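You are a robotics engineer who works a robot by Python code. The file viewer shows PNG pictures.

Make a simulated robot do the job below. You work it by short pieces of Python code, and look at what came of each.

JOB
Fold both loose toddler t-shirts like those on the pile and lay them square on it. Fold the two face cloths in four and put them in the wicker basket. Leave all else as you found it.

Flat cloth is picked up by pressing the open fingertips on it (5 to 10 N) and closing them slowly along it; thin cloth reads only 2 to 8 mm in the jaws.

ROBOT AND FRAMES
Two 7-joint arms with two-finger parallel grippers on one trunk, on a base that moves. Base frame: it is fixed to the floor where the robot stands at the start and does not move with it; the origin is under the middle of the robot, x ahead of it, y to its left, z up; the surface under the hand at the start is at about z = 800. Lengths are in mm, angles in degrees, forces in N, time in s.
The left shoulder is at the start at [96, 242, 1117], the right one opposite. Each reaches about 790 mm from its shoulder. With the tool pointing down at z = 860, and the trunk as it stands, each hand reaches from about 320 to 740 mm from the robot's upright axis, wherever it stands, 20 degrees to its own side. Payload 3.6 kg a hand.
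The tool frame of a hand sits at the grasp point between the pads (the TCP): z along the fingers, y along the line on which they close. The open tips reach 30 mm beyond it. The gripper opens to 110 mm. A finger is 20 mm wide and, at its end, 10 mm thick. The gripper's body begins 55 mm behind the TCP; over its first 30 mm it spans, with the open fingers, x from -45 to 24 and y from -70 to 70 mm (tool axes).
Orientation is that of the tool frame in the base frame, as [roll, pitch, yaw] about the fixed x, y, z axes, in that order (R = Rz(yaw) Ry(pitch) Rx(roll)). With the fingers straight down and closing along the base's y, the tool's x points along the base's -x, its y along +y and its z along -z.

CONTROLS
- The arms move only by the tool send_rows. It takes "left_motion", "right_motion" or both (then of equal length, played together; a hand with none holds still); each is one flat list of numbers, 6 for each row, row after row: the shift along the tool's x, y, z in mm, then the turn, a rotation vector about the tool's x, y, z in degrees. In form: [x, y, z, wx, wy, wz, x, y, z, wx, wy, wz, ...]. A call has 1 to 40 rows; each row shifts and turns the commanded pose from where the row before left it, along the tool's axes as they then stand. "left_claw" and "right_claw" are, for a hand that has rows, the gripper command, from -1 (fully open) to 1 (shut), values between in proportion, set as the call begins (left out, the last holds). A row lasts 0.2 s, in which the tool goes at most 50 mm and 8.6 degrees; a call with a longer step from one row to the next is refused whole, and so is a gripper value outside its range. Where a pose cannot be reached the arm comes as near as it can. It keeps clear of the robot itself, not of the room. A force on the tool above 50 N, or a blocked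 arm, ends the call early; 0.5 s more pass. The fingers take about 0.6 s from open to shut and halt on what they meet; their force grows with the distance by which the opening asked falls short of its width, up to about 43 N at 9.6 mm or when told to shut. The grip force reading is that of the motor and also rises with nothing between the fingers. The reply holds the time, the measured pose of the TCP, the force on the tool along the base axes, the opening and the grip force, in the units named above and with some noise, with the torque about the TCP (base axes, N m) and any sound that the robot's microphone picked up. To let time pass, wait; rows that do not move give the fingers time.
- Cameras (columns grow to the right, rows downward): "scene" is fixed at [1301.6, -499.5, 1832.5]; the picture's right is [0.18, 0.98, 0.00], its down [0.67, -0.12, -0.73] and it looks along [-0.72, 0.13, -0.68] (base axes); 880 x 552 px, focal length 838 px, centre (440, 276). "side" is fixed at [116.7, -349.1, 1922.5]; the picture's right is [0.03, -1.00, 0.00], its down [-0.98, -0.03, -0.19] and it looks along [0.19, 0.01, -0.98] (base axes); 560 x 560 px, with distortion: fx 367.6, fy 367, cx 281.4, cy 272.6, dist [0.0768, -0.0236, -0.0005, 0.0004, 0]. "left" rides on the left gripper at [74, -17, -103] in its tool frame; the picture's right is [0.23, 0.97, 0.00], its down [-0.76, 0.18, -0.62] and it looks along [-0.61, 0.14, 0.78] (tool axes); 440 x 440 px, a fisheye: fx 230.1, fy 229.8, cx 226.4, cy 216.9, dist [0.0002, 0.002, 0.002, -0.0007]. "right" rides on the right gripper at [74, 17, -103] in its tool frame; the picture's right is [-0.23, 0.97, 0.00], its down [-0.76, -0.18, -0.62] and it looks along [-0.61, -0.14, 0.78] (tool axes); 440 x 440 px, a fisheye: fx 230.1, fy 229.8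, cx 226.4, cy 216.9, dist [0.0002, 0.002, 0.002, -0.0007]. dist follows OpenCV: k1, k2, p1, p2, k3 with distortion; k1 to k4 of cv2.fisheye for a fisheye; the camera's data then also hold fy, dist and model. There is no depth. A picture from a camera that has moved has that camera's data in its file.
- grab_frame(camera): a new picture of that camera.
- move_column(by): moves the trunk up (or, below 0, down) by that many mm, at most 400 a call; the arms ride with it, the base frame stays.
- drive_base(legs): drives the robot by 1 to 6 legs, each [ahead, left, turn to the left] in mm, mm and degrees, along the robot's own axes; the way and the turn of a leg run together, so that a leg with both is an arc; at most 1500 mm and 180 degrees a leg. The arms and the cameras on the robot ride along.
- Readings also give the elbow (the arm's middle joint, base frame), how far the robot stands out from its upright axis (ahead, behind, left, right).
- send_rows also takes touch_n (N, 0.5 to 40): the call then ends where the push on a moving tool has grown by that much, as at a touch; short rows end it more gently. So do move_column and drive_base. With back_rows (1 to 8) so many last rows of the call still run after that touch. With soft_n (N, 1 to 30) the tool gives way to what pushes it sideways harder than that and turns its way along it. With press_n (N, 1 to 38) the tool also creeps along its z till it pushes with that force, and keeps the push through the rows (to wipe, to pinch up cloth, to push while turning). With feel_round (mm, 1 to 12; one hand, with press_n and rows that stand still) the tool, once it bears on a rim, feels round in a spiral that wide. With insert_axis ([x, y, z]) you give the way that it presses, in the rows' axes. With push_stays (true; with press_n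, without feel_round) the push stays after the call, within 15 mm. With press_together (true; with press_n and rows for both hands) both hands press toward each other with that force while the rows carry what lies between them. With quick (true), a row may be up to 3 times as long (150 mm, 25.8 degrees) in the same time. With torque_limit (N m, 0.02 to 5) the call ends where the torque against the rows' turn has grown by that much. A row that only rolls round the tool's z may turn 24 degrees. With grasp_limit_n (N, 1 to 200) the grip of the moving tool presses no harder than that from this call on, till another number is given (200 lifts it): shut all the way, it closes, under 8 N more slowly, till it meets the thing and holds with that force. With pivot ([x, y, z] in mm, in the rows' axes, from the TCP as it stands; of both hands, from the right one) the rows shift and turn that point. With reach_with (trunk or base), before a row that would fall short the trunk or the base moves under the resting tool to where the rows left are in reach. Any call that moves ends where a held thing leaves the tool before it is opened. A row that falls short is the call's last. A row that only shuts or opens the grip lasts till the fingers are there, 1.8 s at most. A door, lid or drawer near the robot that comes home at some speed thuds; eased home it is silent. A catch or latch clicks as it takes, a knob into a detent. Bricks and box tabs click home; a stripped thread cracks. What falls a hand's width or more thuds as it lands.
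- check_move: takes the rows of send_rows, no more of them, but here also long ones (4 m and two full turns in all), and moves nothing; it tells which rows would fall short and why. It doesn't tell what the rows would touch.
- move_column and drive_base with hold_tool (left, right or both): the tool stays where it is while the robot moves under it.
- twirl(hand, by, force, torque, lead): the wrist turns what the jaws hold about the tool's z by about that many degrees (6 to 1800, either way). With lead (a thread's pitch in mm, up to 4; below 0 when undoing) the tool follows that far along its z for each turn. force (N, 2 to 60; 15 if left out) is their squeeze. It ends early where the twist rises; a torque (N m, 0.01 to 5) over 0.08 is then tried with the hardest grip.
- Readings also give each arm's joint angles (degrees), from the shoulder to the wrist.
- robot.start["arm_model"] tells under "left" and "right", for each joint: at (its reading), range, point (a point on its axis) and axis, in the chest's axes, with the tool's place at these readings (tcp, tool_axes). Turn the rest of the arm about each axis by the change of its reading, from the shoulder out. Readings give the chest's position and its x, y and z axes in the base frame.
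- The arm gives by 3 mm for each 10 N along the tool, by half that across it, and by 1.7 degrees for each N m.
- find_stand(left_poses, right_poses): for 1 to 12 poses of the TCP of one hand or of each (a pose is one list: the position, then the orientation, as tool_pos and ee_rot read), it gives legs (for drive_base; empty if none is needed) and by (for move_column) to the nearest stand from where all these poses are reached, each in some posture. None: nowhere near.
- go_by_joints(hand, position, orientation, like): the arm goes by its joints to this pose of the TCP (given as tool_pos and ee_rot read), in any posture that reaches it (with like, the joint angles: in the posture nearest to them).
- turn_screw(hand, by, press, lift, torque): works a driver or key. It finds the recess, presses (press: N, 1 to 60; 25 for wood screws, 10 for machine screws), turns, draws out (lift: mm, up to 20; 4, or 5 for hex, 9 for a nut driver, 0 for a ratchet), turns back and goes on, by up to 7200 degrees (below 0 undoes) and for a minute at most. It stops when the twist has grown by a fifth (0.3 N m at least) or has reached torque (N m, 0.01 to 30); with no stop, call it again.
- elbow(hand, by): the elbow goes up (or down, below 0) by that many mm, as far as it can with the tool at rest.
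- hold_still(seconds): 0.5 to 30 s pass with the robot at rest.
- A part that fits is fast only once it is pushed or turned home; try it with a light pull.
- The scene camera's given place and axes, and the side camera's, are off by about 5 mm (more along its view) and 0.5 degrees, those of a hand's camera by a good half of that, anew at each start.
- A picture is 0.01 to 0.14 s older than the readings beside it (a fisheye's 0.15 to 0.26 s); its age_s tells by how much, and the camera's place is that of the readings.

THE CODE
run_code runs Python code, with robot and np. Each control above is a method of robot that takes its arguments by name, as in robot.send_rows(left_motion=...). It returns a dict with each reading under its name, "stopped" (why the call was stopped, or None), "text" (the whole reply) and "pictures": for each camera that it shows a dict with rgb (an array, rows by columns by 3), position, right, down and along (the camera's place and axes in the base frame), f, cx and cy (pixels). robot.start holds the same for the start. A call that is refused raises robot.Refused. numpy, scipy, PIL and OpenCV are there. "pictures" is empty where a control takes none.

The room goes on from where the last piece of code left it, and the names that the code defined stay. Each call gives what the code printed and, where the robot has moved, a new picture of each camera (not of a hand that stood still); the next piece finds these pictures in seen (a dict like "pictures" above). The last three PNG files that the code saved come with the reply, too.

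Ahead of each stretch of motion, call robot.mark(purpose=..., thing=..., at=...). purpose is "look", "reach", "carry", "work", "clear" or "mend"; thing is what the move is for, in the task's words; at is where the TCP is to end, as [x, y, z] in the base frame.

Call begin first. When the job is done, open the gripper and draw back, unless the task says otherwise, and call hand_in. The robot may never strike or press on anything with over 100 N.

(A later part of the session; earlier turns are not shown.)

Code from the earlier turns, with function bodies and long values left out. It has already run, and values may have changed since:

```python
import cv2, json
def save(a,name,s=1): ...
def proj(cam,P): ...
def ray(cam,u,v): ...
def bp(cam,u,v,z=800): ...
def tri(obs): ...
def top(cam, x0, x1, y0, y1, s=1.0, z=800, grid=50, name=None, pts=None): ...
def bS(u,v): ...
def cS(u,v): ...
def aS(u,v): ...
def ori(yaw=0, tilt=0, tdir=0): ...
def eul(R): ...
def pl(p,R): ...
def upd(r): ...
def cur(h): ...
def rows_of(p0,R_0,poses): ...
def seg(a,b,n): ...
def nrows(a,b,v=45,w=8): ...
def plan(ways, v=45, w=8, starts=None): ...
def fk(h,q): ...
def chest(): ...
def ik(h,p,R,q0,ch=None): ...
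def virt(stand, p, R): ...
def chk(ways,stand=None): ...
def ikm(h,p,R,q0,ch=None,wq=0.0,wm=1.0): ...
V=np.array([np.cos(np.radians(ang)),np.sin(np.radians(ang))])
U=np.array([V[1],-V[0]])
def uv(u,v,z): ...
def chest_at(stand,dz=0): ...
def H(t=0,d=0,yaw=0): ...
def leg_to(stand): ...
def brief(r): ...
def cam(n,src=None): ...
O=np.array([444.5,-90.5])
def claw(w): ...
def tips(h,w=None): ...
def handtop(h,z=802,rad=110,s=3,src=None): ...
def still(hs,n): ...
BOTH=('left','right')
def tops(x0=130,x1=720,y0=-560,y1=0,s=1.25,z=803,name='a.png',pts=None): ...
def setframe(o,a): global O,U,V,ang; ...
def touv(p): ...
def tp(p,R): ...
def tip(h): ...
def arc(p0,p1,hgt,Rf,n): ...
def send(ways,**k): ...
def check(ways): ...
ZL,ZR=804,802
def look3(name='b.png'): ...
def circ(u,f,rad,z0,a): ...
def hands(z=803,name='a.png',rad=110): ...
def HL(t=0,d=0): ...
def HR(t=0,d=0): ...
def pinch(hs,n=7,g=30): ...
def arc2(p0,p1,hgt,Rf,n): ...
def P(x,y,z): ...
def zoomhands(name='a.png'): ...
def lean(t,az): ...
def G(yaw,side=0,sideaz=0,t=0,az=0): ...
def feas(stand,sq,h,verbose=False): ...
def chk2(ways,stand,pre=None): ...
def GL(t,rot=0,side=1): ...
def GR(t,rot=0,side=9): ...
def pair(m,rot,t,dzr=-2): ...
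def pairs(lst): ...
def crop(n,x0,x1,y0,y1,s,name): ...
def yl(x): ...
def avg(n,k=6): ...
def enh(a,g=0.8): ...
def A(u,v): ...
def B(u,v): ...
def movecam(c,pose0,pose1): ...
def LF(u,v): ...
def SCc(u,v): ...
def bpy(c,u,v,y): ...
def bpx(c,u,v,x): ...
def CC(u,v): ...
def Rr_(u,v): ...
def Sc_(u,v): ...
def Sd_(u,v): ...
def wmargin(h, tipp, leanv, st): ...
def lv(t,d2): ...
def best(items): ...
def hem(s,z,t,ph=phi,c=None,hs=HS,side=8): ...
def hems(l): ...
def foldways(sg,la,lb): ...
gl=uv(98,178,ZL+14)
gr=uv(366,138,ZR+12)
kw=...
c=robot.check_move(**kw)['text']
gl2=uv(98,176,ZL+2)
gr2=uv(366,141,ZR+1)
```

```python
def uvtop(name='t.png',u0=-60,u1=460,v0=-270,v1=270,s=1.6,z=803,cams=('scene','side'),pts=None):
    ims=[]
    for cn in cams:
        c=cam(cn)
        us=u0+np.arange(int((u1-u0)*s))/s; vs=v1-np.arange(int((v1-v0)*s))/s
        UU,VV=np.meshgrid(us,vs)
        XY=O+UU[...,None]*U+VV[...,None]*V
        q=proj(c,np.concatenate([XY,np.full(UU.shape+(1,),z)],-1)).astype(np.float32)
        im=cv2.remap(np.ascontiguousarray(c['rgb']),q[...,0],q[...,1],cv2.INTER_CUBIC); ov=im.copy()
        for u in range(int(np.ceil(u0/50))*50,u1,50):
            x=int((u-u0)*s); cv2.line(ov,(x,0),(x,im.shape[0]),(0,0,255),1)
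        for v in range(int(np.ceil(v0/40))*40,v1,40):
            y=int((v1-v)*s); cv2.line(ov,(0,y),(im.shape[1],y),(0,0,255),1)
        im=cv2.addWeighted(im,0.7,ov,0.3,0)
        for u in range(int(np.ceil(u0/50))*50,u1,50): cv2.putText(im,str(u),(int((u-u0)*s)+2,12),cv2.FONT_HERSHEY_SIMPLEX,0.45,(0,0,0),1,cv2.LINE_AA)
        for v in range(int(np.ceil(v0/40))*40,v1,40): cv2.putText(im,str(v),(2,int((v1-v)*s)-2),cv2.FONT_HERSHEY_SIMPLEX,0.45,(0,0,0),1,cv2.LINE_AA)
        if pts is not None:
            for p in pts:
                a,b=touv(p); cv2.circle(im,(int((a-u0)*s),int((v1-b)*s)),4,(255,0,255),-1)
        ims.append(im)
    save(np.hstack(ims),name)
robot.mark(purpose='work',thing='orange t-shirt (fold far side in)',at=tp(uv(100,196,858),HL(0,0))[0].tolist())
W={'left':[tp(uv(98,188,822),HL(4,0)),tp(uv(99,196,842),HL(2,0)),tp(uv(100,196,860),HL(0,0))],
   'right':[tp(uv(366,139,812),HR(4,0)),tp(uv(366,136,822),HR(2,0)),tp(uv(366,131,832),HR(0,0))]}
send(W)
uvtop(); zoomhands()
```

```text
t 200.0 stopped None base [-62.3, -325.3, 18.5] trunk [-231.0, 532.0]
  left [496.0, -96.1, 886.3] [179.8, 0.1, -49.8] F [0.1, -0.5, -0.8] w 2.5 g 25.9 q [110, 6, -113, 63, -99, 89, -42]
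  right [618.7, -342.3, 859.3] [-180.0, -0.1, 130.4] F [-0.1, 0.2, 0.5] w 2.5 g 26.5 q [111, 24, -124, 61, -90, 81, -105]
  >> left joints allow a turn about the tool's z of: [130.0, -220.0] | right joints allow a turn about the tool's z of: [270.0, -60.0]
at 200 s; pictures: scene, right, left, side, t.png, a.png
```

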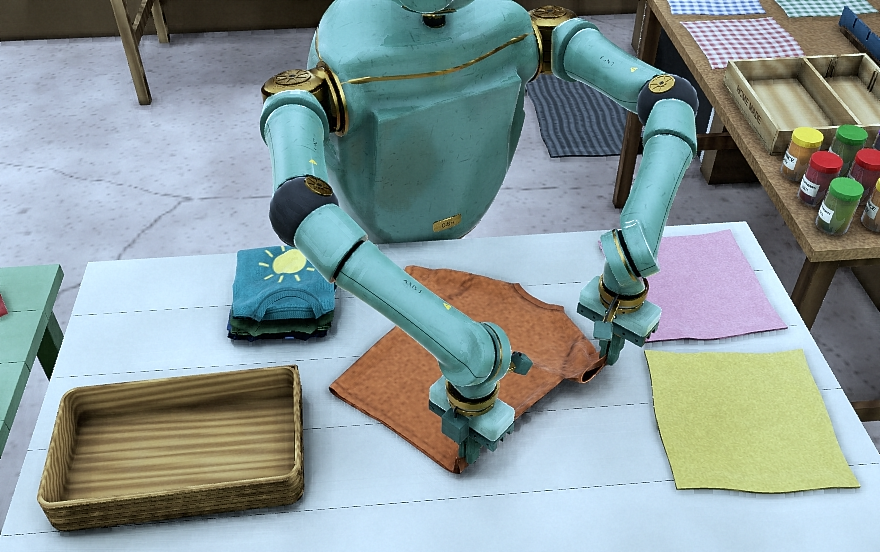

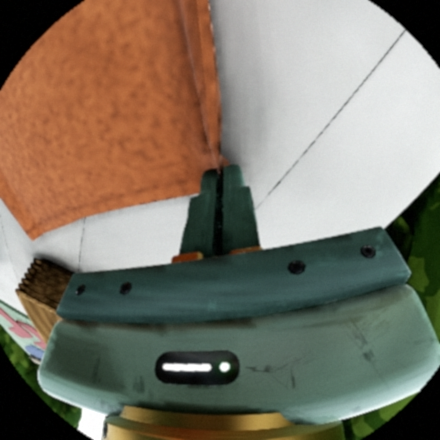

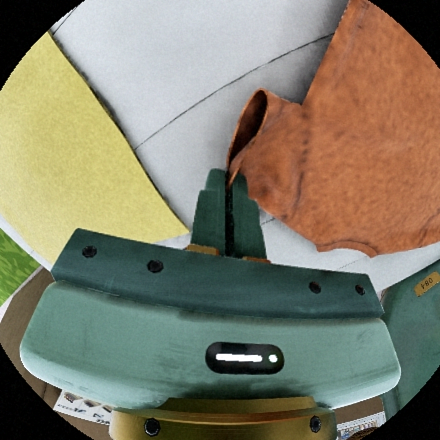

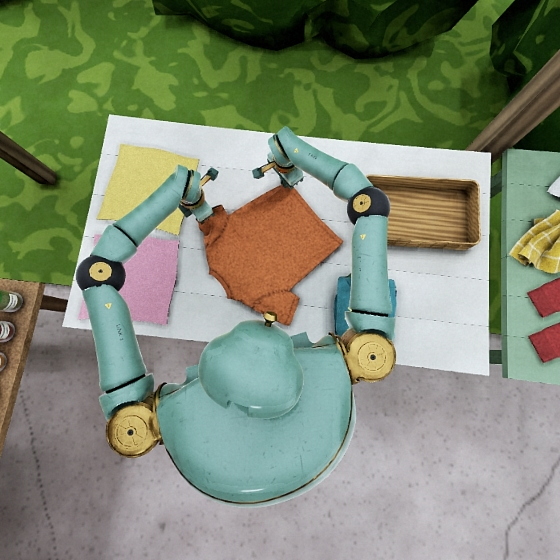

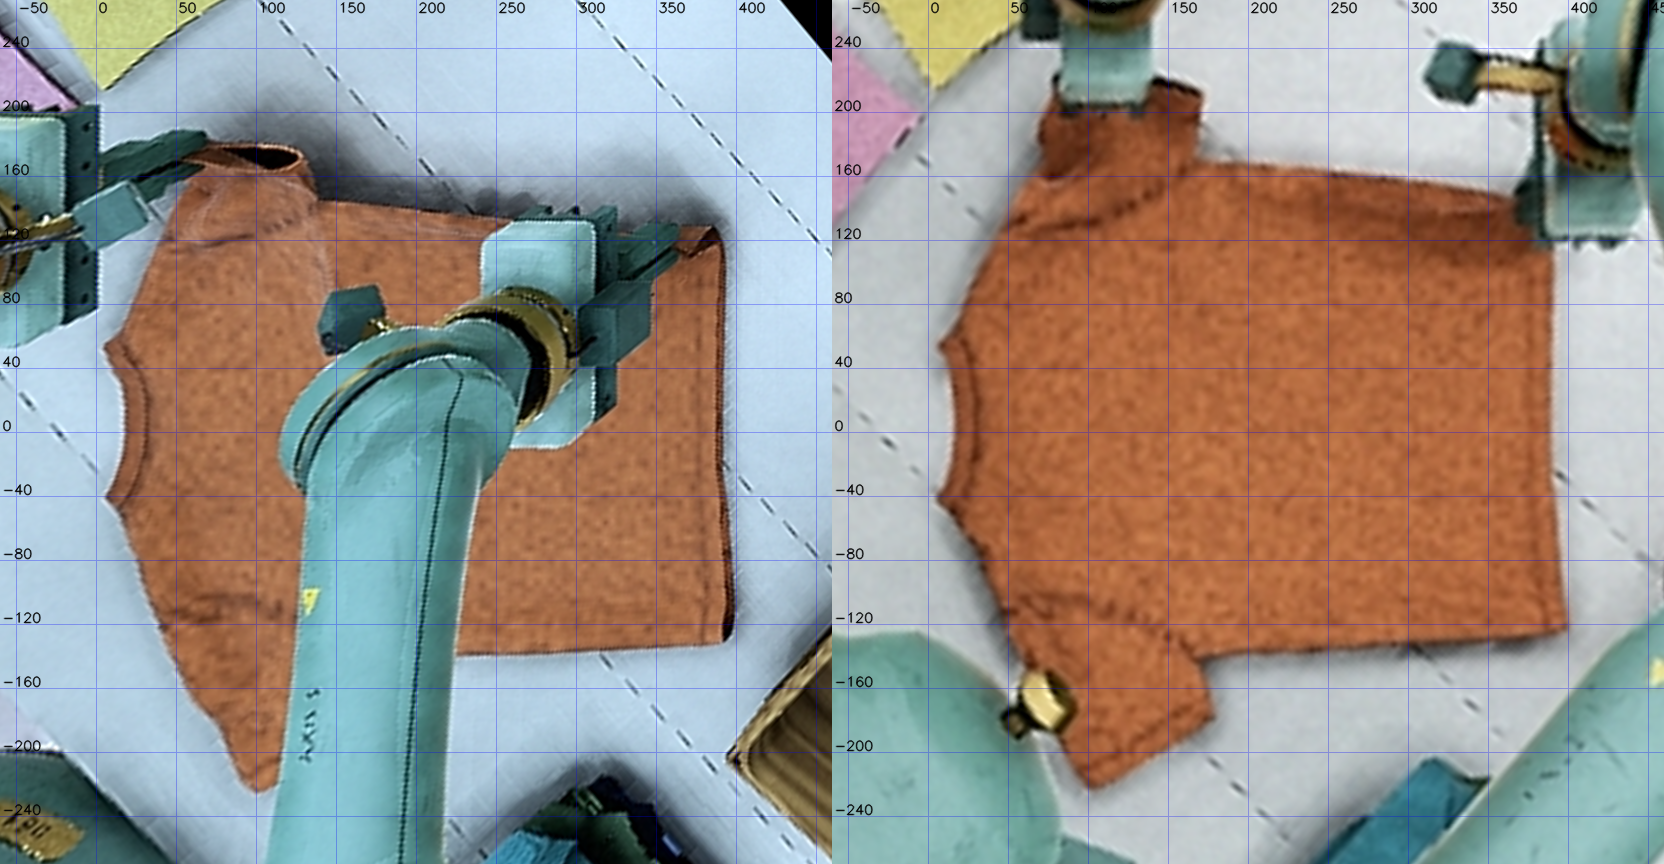

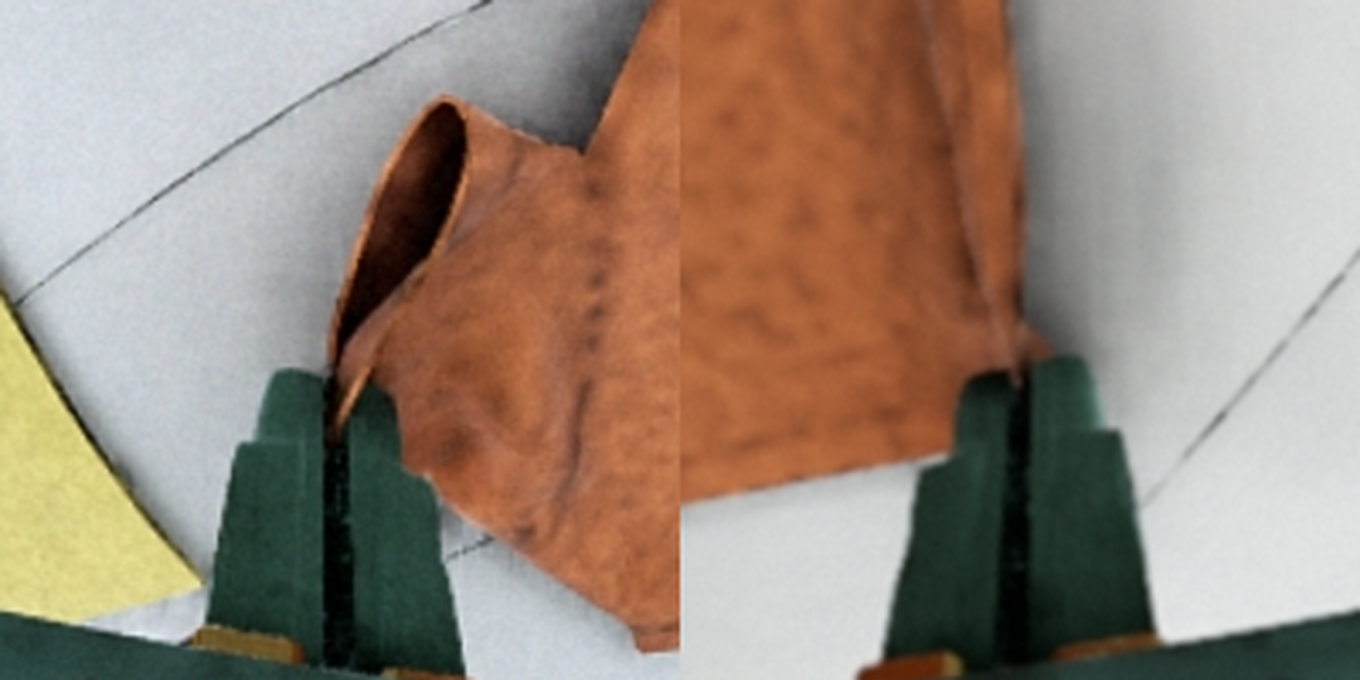

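```python
setframe(uv(5,6,0)[:2],42.2)
print(O,touv(tip('left')),tip('left')[2],touv(tip('right')),tip('right')[2])
n=9
L=[];Rr=[]
for i in range(1,n+1):
    t=i/n
    a=27+(163-27)*t
    pl=uv(101+6*t,85+ (114+8*t)*np.cos(np.radians(a)),804+(116-10*np.sin(np.pi*t))*np.sin(np.radians(a)))
    b=42+(152-42)*t
    pr=uv(365,85+(39+7*t)*np.cos(np.radians(b)),802+(43+3*t)*np.sin(np.radians(b)))
    L.append(tp(pl,HL(38*t,180))); Rr.append(tp(pr,HR(44*t,180)))
    print(np.round(touv(pl)),round(pl[2]),np.round(touv(pr)),round(pr[2]))
W={'left':L,'right':Rr}
print(check(W))
uvtop()
```

```text
[ 289.31006461 -146.94623402] (np.float64(101.11477904817802), np.float64(187.1684879926189)) 856.3002284625892 (np.float64(365.92463524465285), np.float64(112.79207595717442)) 829.3000456926013
[102. 170.] 879 [365. 108.] 837
[102. 148.] 896 [365. 101.] 842
[103. 120.] 906 [365.  93.] 845
[104.  90.] 910 [365.  84.] 846
[104.  59.] 908 [365.  75.] 846
[105.  30.] 899 [365.  66.] 843
[106.   3.] 884 [365.  58.] 838
[106. -18.] 864 [365.  50.] 831
[107. -32.] 838 [365.  44.] 824
every row is in reach
at 200 s; pictures: scene, side, t.png
```

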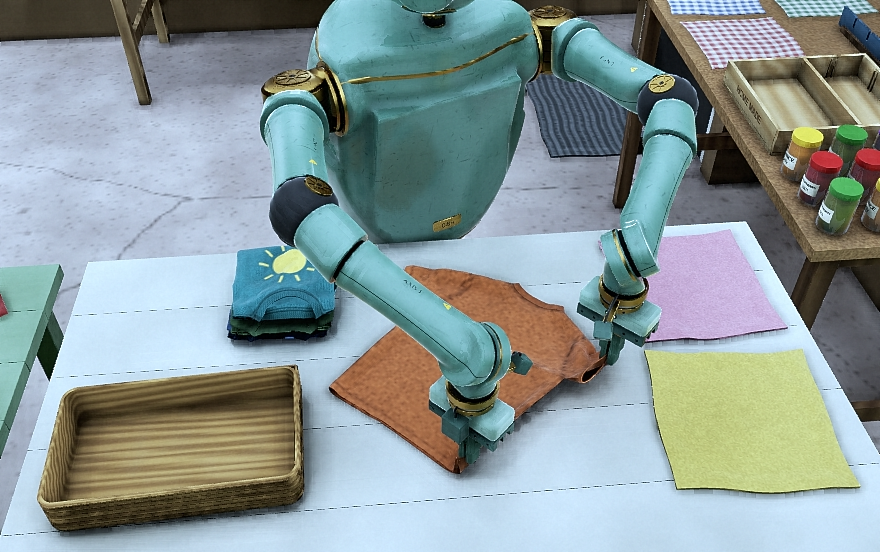

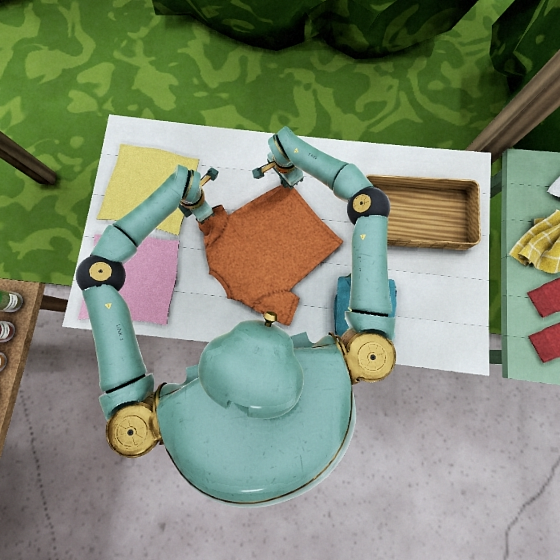

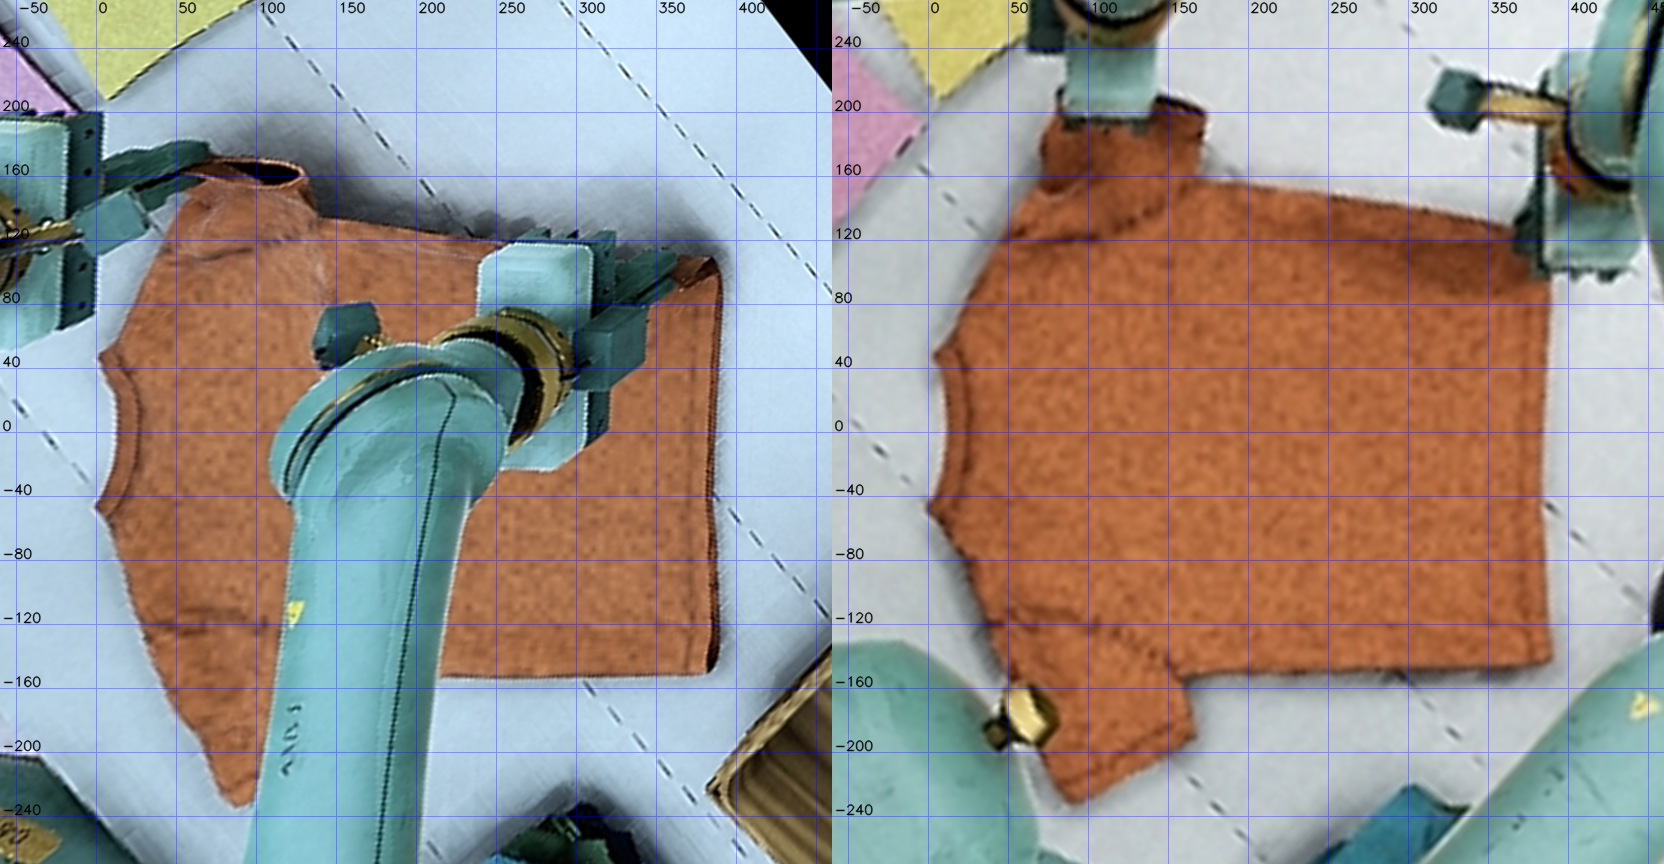

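```python
W['right'][-1]=tp(uv(365,46,824),HR(44,180))
robot.mark(purpose='work',thing='orange t-shirt (fold far side in)',at=W['left'][-1][0].tolist())
send(W)
uvtop(); zoomhands()
```

```text
t 202.5 stopped None base [-62.3, -325.2, 18.5] trunk [-231.0, 532.0]
  left [324.0, -260.8, 862.2] [-142.0, 0.0, -47.6] F [0.4, 0.0, -0.5] w 2.5 g 25.2 q [120, -21, -119, 107, -134, 102, 31]
  right [552.7, -399.6, 845.4] [135.7, 0.1, 132.2] F [-1.3, 1.1, 0.7] w 2.5 g 26.4 q [104, 63, -118, 115, -152, 37, -41]
  >> left joints allow a turn about the tool's z of: [200.0, -160.0] | right joints allow a turn about the tool's z of: [280.0, -160.0]
at 203 s; pictures: scene, right, left, side, t.png, a.png
```

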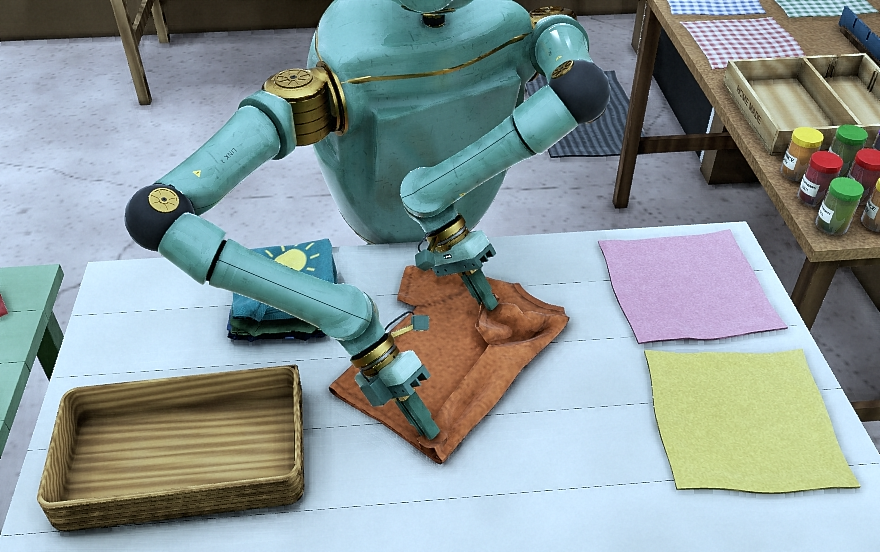

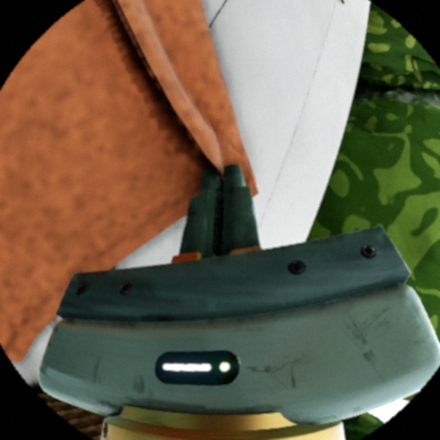

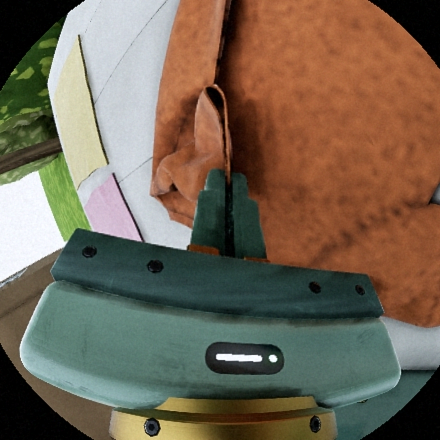

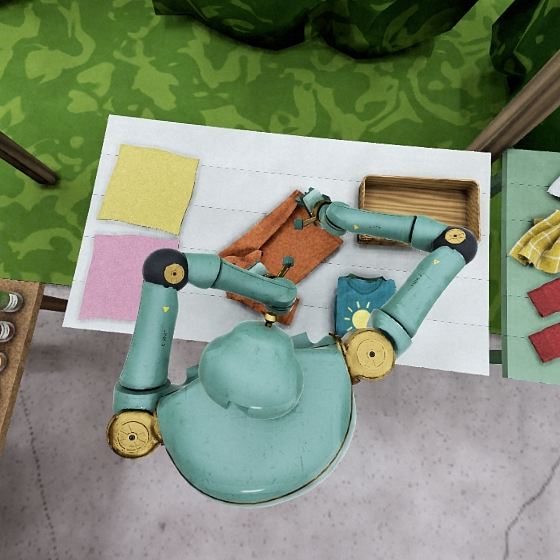

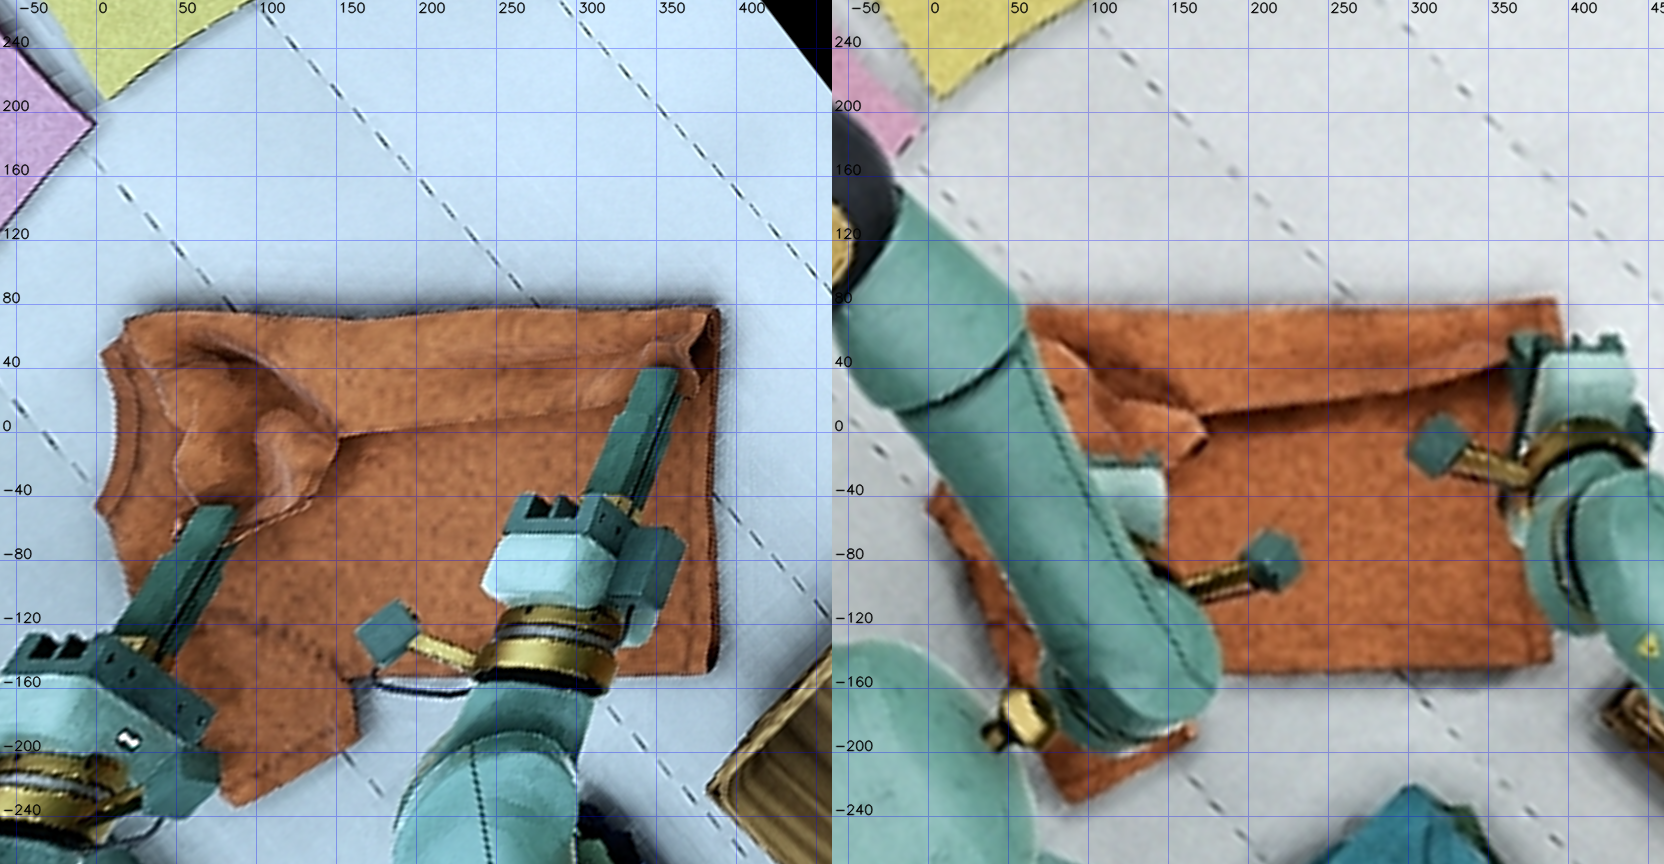

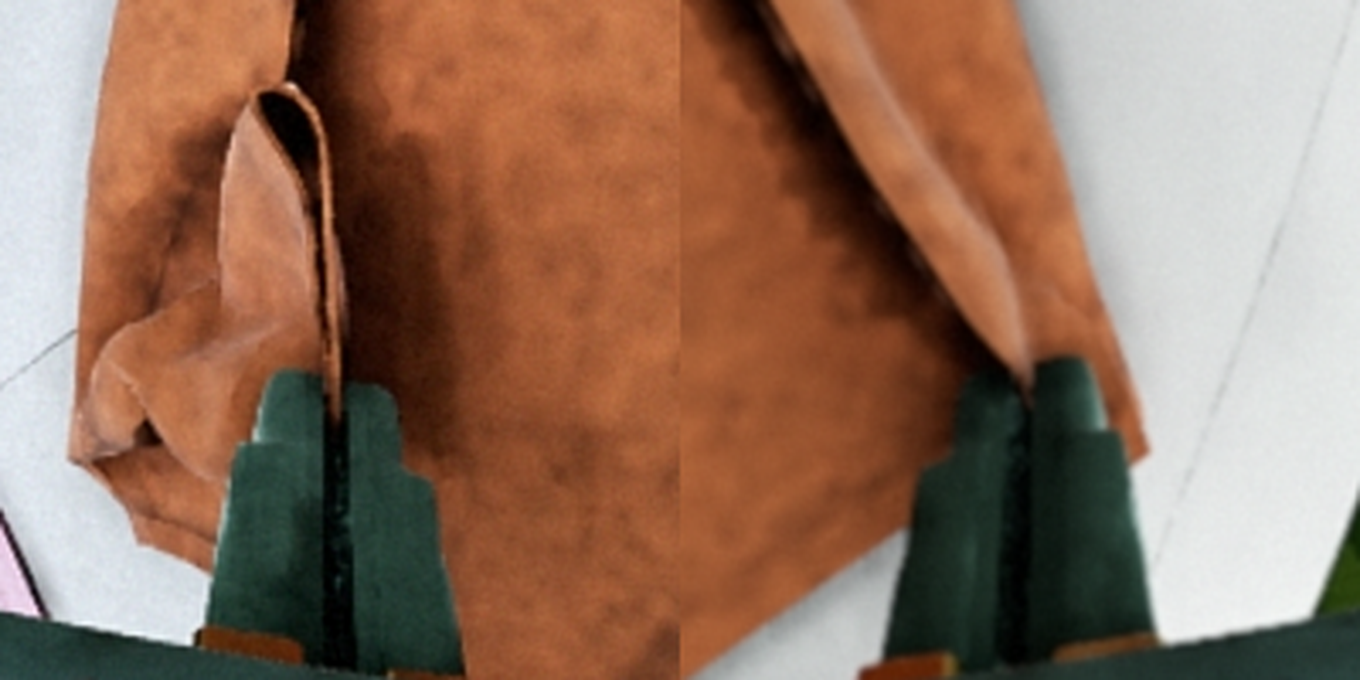

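```python
crop('scene',400,600,250,400,7,'a.png'); save(cam('left')['rgb'][40:260,90:310],'b.png',4.5)
```

```text
at 203 s; pictures: a.png, b.png
```

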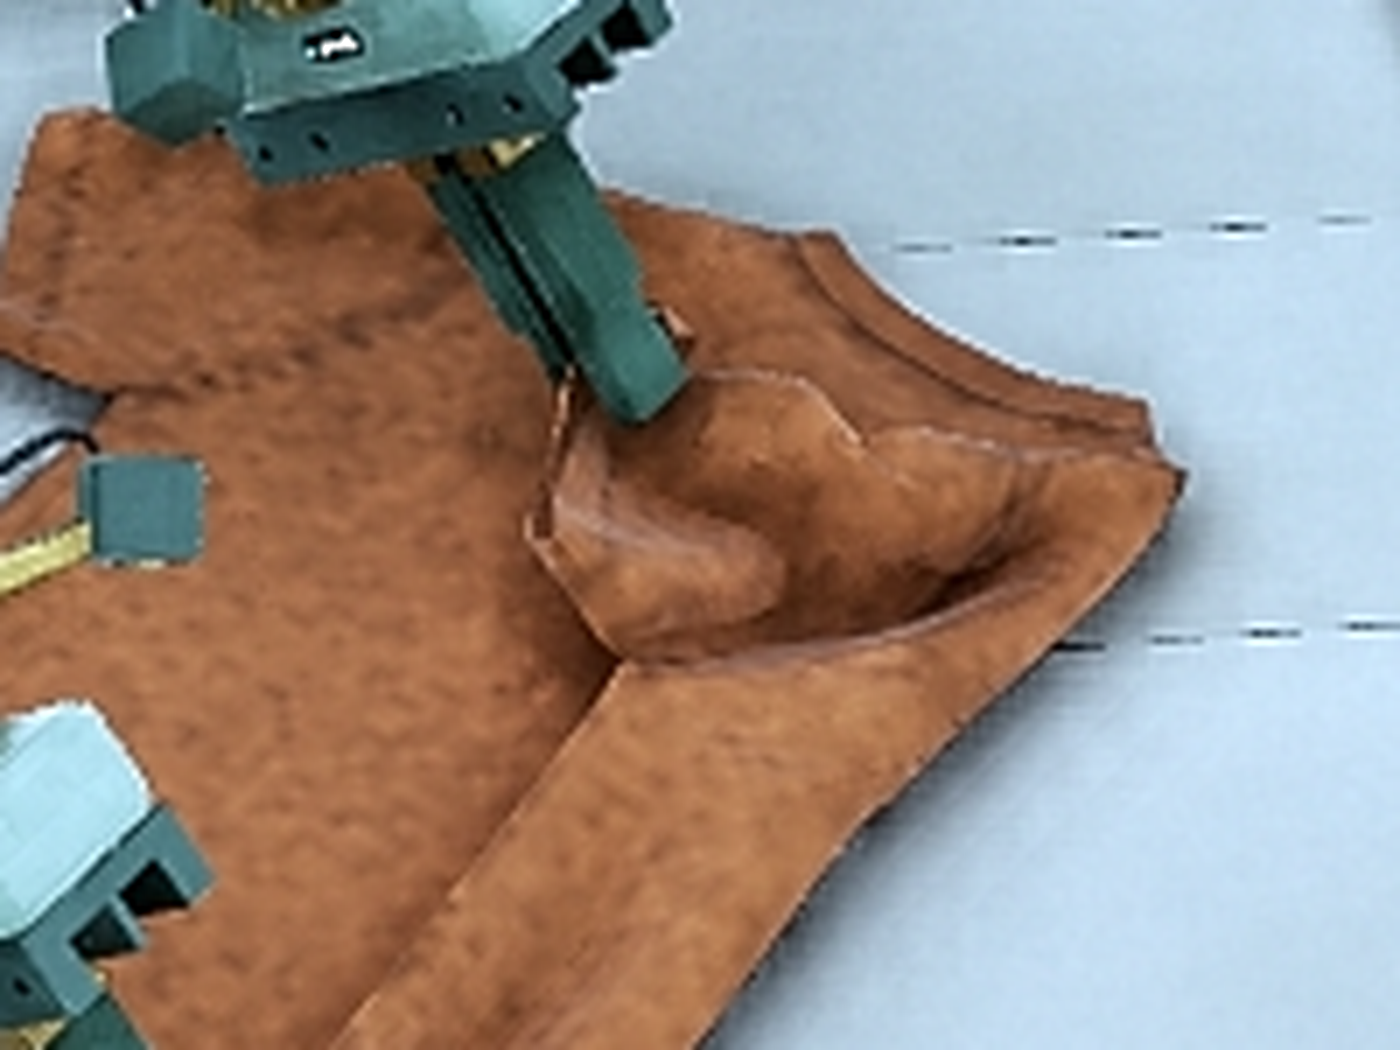

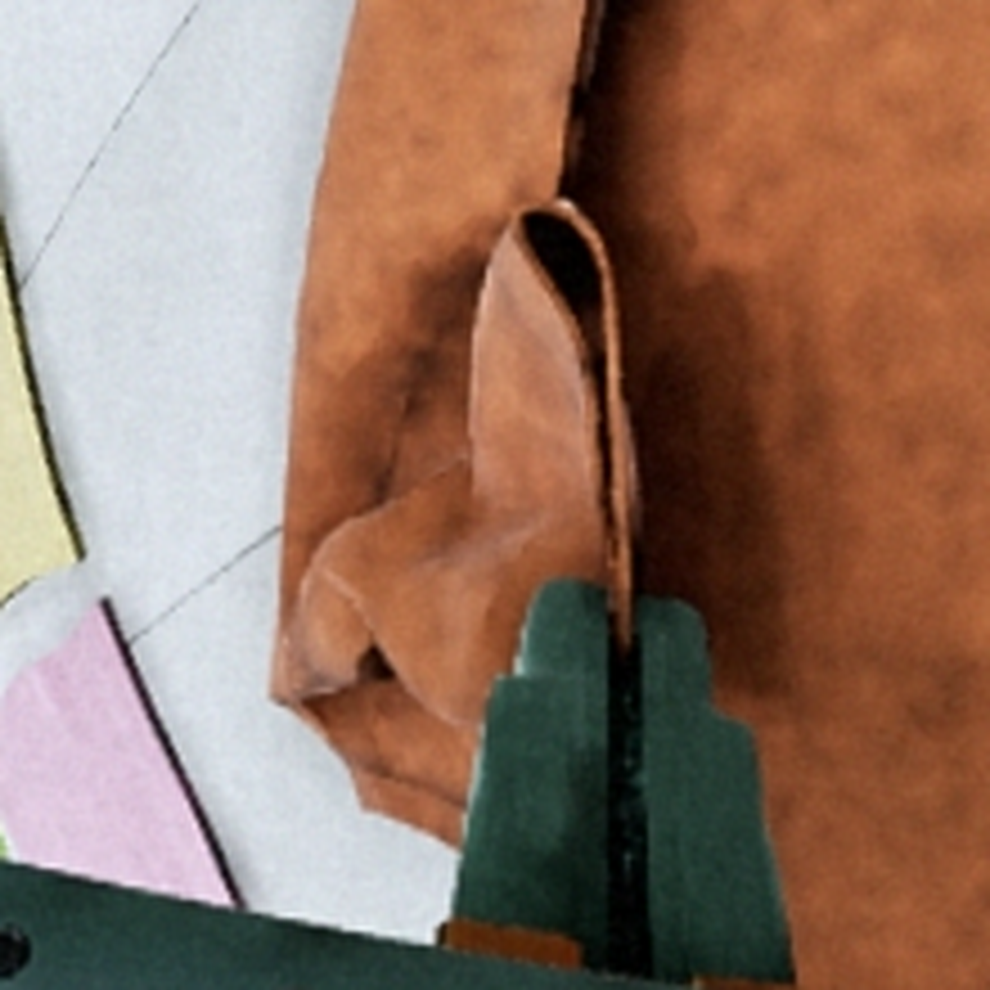

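```python
W={'left':[tp(uv(109,-37,833),H(41,187,-83)),tp(uv(111,-41,828),H(43,194,-76))],
   'right':[tp(uv(365,45,823),HR(46,180)),tp(uv(365,44,822),HR(47,180))]}
print(check(W))
c=check(W)
if c.startswith('every'):
    send(W)
    crop('scene',400,600,250,400,5,'a.png'); uvtop(cams=('scene',))
```

```text
every row is in reach
t 204.3 stopped None base [-62.3, -325.3, 18.5] trunk [-231.0, 532.0]
  left [322.2, -274.2, 849.6] [-136.9, -0.2, -33.8] F [0.1, -0.1, -0.2] w 2.5 g 25.9 q [106, -24, -115, 95, -154, 130, 21]
  right [551.1, -402.7, 841.7] [133.1, 0.2, 132.2] F [-1.5, 1.1, 1.2] w 2.5 g 26.5 q [101, 65, -116, 116, -158, 36, -37]
  >> left joints allow a turn about the tool's z of: [190.0, -160.0] | right joints allow a turn about the tool's z of: [280.0, -150.0]
at 204 s; pictures: scene, left, side, a.png, t.png
```

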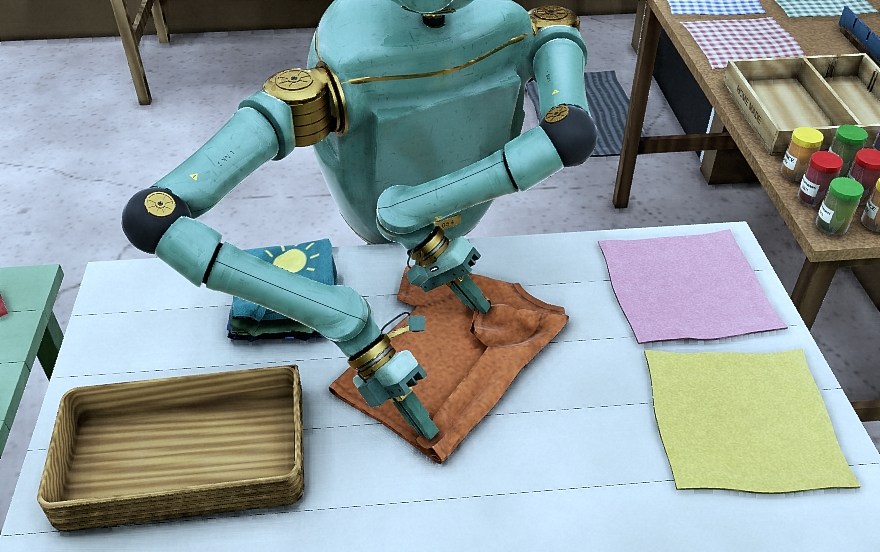

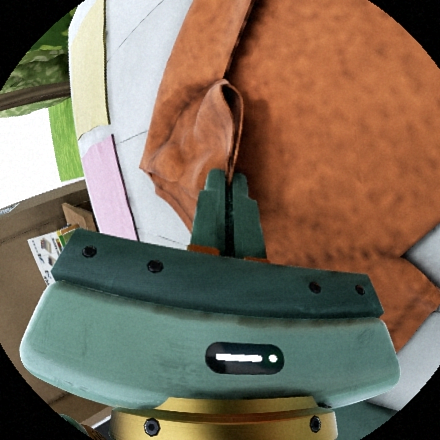

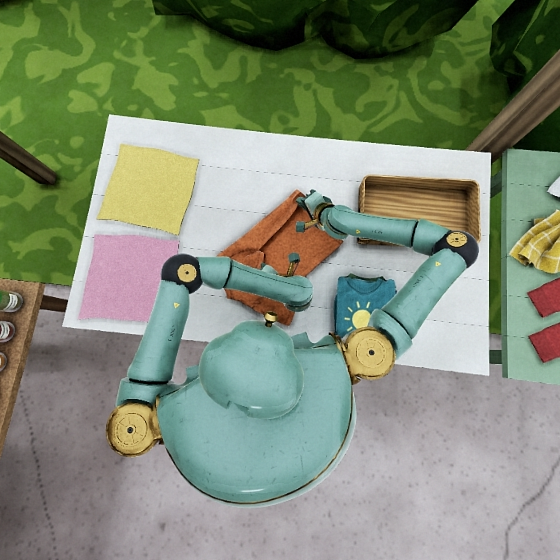

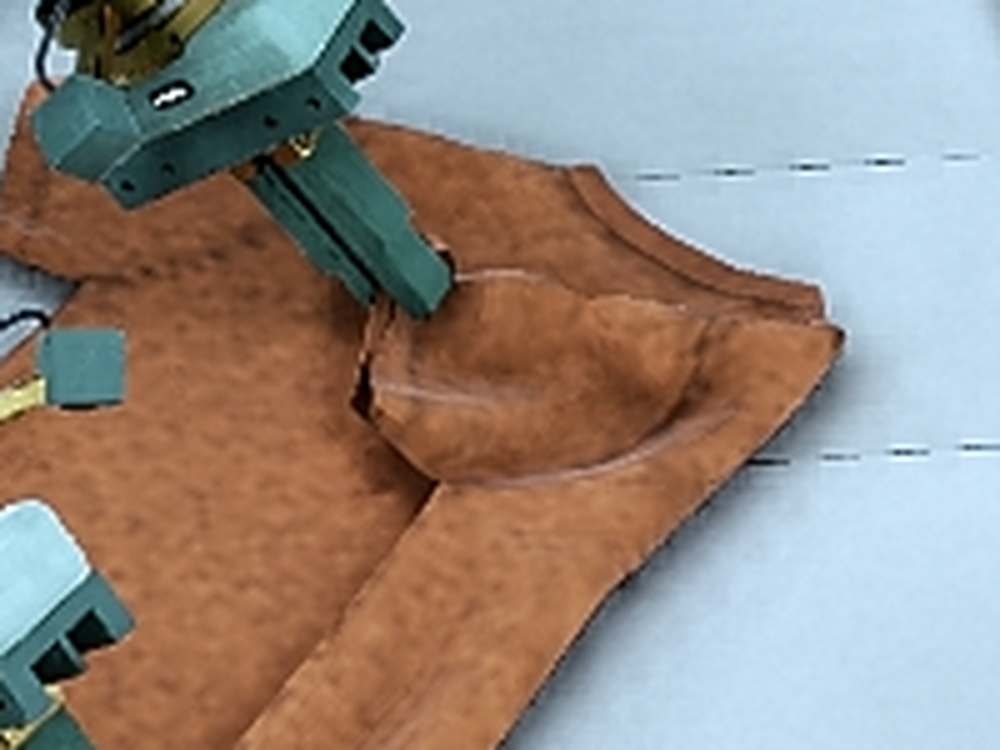

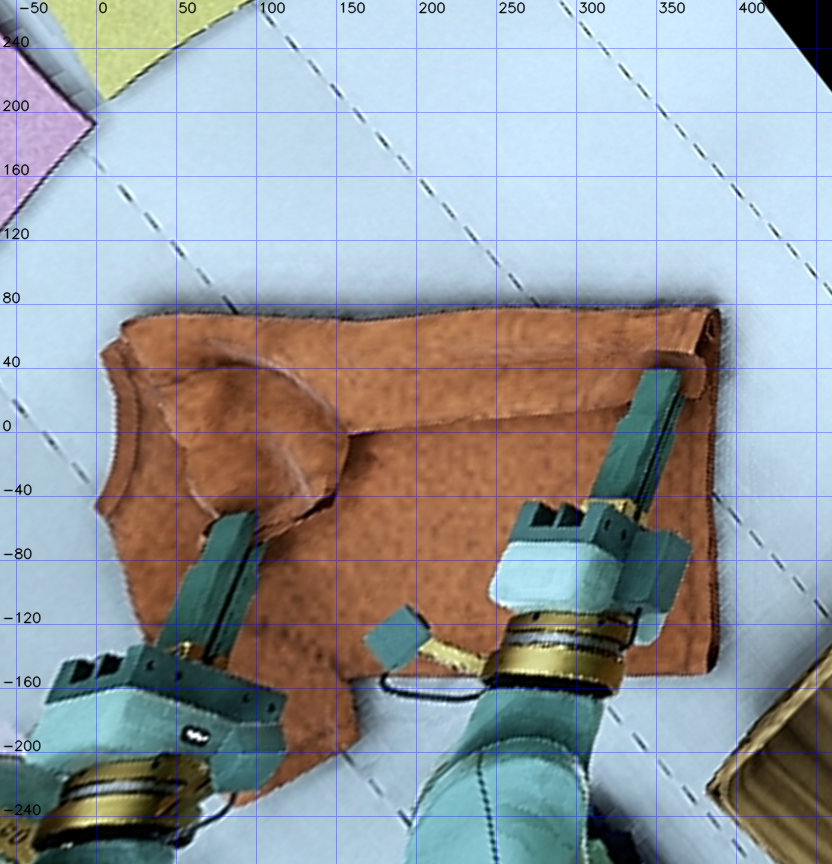

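```python
def nearW(yl=18):
    return {'left':[tp(uv(103,-215,850),H(4,180+yl,-90+yl)),tp(uv(103,-215,804),H(4,180+yl,-90+yl)),tp(uv(104,-160,890),H(5,0,-90+yl/2)),tp(uv(105,-80,912),HL(19,0)),tp(uv(107,0,885),H(30,0,-97)),tp(uv(109,38,834),H(42,-12,-102))],
     'right':[tp(uv(365,-139,850),HR(4,180)),tp(uv(365,-139,802),HR(4,180)),tp(uv(365,-120,838),HR(6,0)),tp(uv(365,-97,848),HR(22,0)),tp(uv(365,-75,840),HR(34,0)),tp(uv(365,-58,824),HR(46,0))]}
pre={'left':[tp(uv(111,-70,850),H(38,194,-76)),tp(uv(105,-100,890),H(10,194,-76))],'right':[tp(uv(365,15,840),HR(42,180)),tp(uv(365,-30,885),HR(15,180))]}
for st in [(-90,-450,25),(-90,-440,22),(-85,-420,20),(-80,-400,18.5),(-100,-430,18.5),(-95,-450,28)]:
    print(st,chk2(nearW(),st,pre))
```

```text
(-90, -450, 25) left hand would fall short: row 8 (row 8: the arm is stretched; short by 26.0 mm and 5.0 degrees; the last pose is in reach with the trunk moved by -200.0 mm; with reach_with the robot looks for a place from which the rows are in reach)
(-90, -440, 22) left hand would fall short: row 8 (row 8: the arm is stretched; short by 15.0 mm and 3.0 degrees; the last pose is in reach with the trunk moved by -150.0 mm; with reach_with the robot looks for a place from which the rows are in reach)
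(-85, -420, 20) every row is in reach
(-80, -400, 18.5) every row is in reach
(-100, -430, 18.5) left hand would fall short: row 8 (row 8: the arm is stretched; short by 9.0 mm and 2.0 degrees; the last pose is in reach with the trunk moved by -150.0 mm; with reach_with the robot looks for a place from which the rows are in reach)
right hand would fall short: row 8 (row 8: joint 3 at its end (1 is at the shoulder); short by 11.0 mm and 5.0 degrees; the last pose is in reach with the trunk moved by -150.0 mm; with reach_with the robot looks for a place from which the rows are in reach)
(-95, -450, 28) left hand would fall short: row 8 (row 8: the arm is stretched; short by 41.0 mm and 8.0 degrees; the last pose is in reach with the trunk moved by -100.0 mm; with reach_with the robot looks for a place from which the rows are in reach)
at 204 s; pictures: scene, side
```

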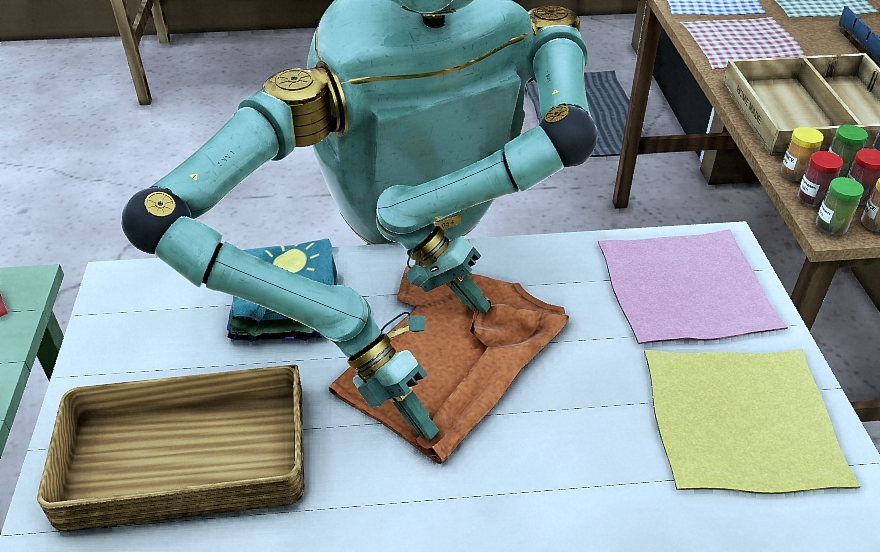

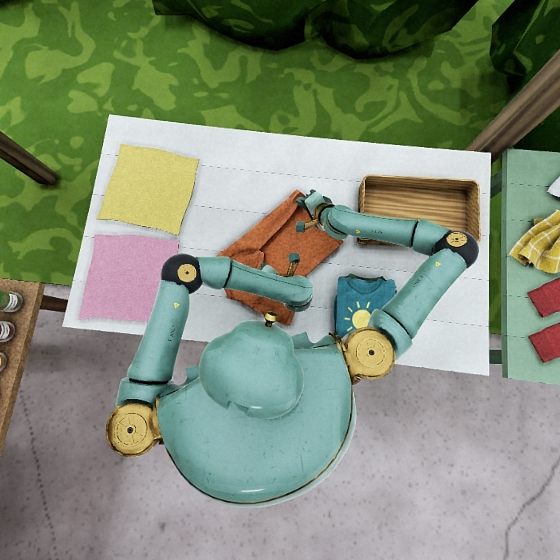

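```python
for st in [(-62.3,-325.3,18.5),(-72,-380,18.5),(-75,-405,19),(-90,-405,19),(-80,-415,19),(-80,-390,19)]:
    print(st,chk2(nearW(),st,pre)[:300])
```

```text
(-62.3, -325.3, 18.5) left hand would fall short: row 3, 4 (row 3: the arm would meet the robot's body; short by 14.0 mm and 1.0 degrees; another posture of the arm reaches the last pose; with reach_with the robot looks for a place from which the rows are in reach)
(-72, -380, 18.5) left hand would fall short: row 4 (row 4: the arm would meet the robot's body; short by 34.0 mm and 0.0 degrees; another posture of the arm reaches the last pose; with reach_with the robot looks for a place from which the rows are in reach)
(-75, -405, 19) every row is in reach
(-90, -405, 19) every row is in reach
(-80, -415, 19) every row is in reach
(-80, -390, 19) every row is in reach
at 204 s; pictures: scene, side
```

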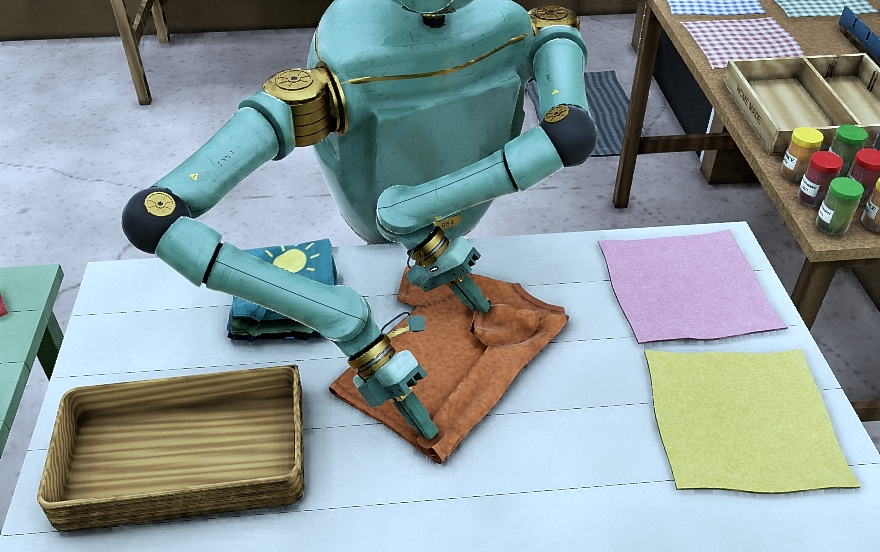

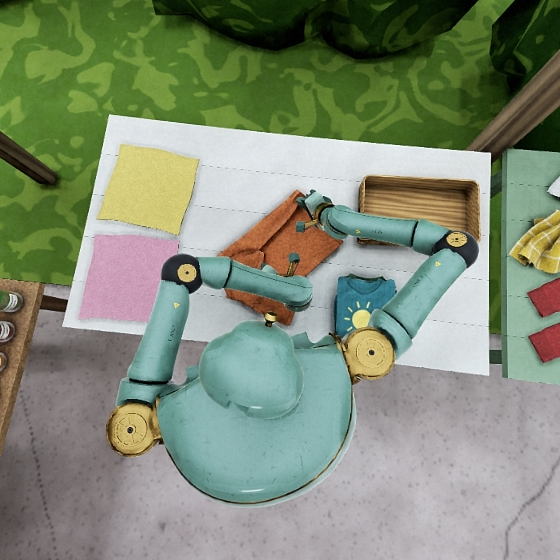

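```python
st=(-84,-408,19)
hl=virt(st,*tp(uv(103,-212,868),H(4,198,-72))); hr=virt(st,*tp(uv(365,-137,868),HR(4,180)))
print(touv(hl[0]),touv(hr[0]))
L=[tp(uv(111.5,-43,832),H(43,194,-76)),tp(uv(114,-54,837),H(43,194,-76)),tp(uv(117,-68,846),H(41,194,-76)),tp(uv(117,-84,860),H(35,194,-76))]
Rr=[tp(uv(365,42,826),HR(47,180)),tp(uv(365,32,830),HR(47,180)),tp(uv(365,18,839),HR(45,180)),tp(uv(365,2,854),HR(39,180))]
L+=seg(L[-1],hl,5); Rr+=seg(Rr[-1],hr,5)
W={'left':L,'right':Rr}
c=check(W); print(c)
if c.startswith('every'):
    robot.mark(purpose='clear',thing='orange t-shirt (far side)',at=hl[0].tolist())
    send({h:w[:3] for h,w in W.items()},left_claw=claw(22),right_claw=claw(22))
    send({h:w[3:] for h,w in W.items()},left_claw=claw(29),right_claw=claw(29))
    uvtop()
```

```text
(np.float64(59.02851506430376), np.float64(-143.77769679169742)) (np.float64(321.0254818129287), np.float64(-71.16368144837323))
every row is in reach
t 205.4 stopped None base [-62.3, -325.2, 18.5] trunk [-231.0, 532.0]
  left [306.5, -294.7, 868.6] [-139.2, -0.1, -33.9] F [0.3, -0.1, -0.2] w 22.6 g 0.1 q [102, -24, -108, 96, -164, 143, 11]
  right [531.9, -418.2, 860.1] [135.2, -0.1, 132.3] F [-1.5, 1.2, 0.5] w 22.3 g 0.0 q [106, 69, -119, 121, -152, 39, -44]
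  >> left joints allow a turn about the tool's z of: [180.0, -160.0] | right joints allow a turn about the tool's z of: [280.0, -150.0]
t 207.0 stopped None base [-62.3, -325.2, 18.5] trunk [-231.0, 532.0]
  left [223.0, -287.2, 898.5] [-175.9, -0.2, -30.3] F [0.0, -0.1, -0.3] w 29.4 g 0.0 q [94, -3, -90, 120, -140, 122, 32]
  right [452.0, -433.3, 898.1] [175.7, 0.1, 131.5] F [-0.5, 0.5, 0.6] w 29.4 g 0.1 q [126, 57, -124, 121, -112, 81, -76]
  >> left joints allow a turn about the tool's z of: [10.0, -80.0] | right joints allow a turn about the tool's z of: [260.0, -100.0]
at 207 s; pictures: scene, right, left, side, t.png
```

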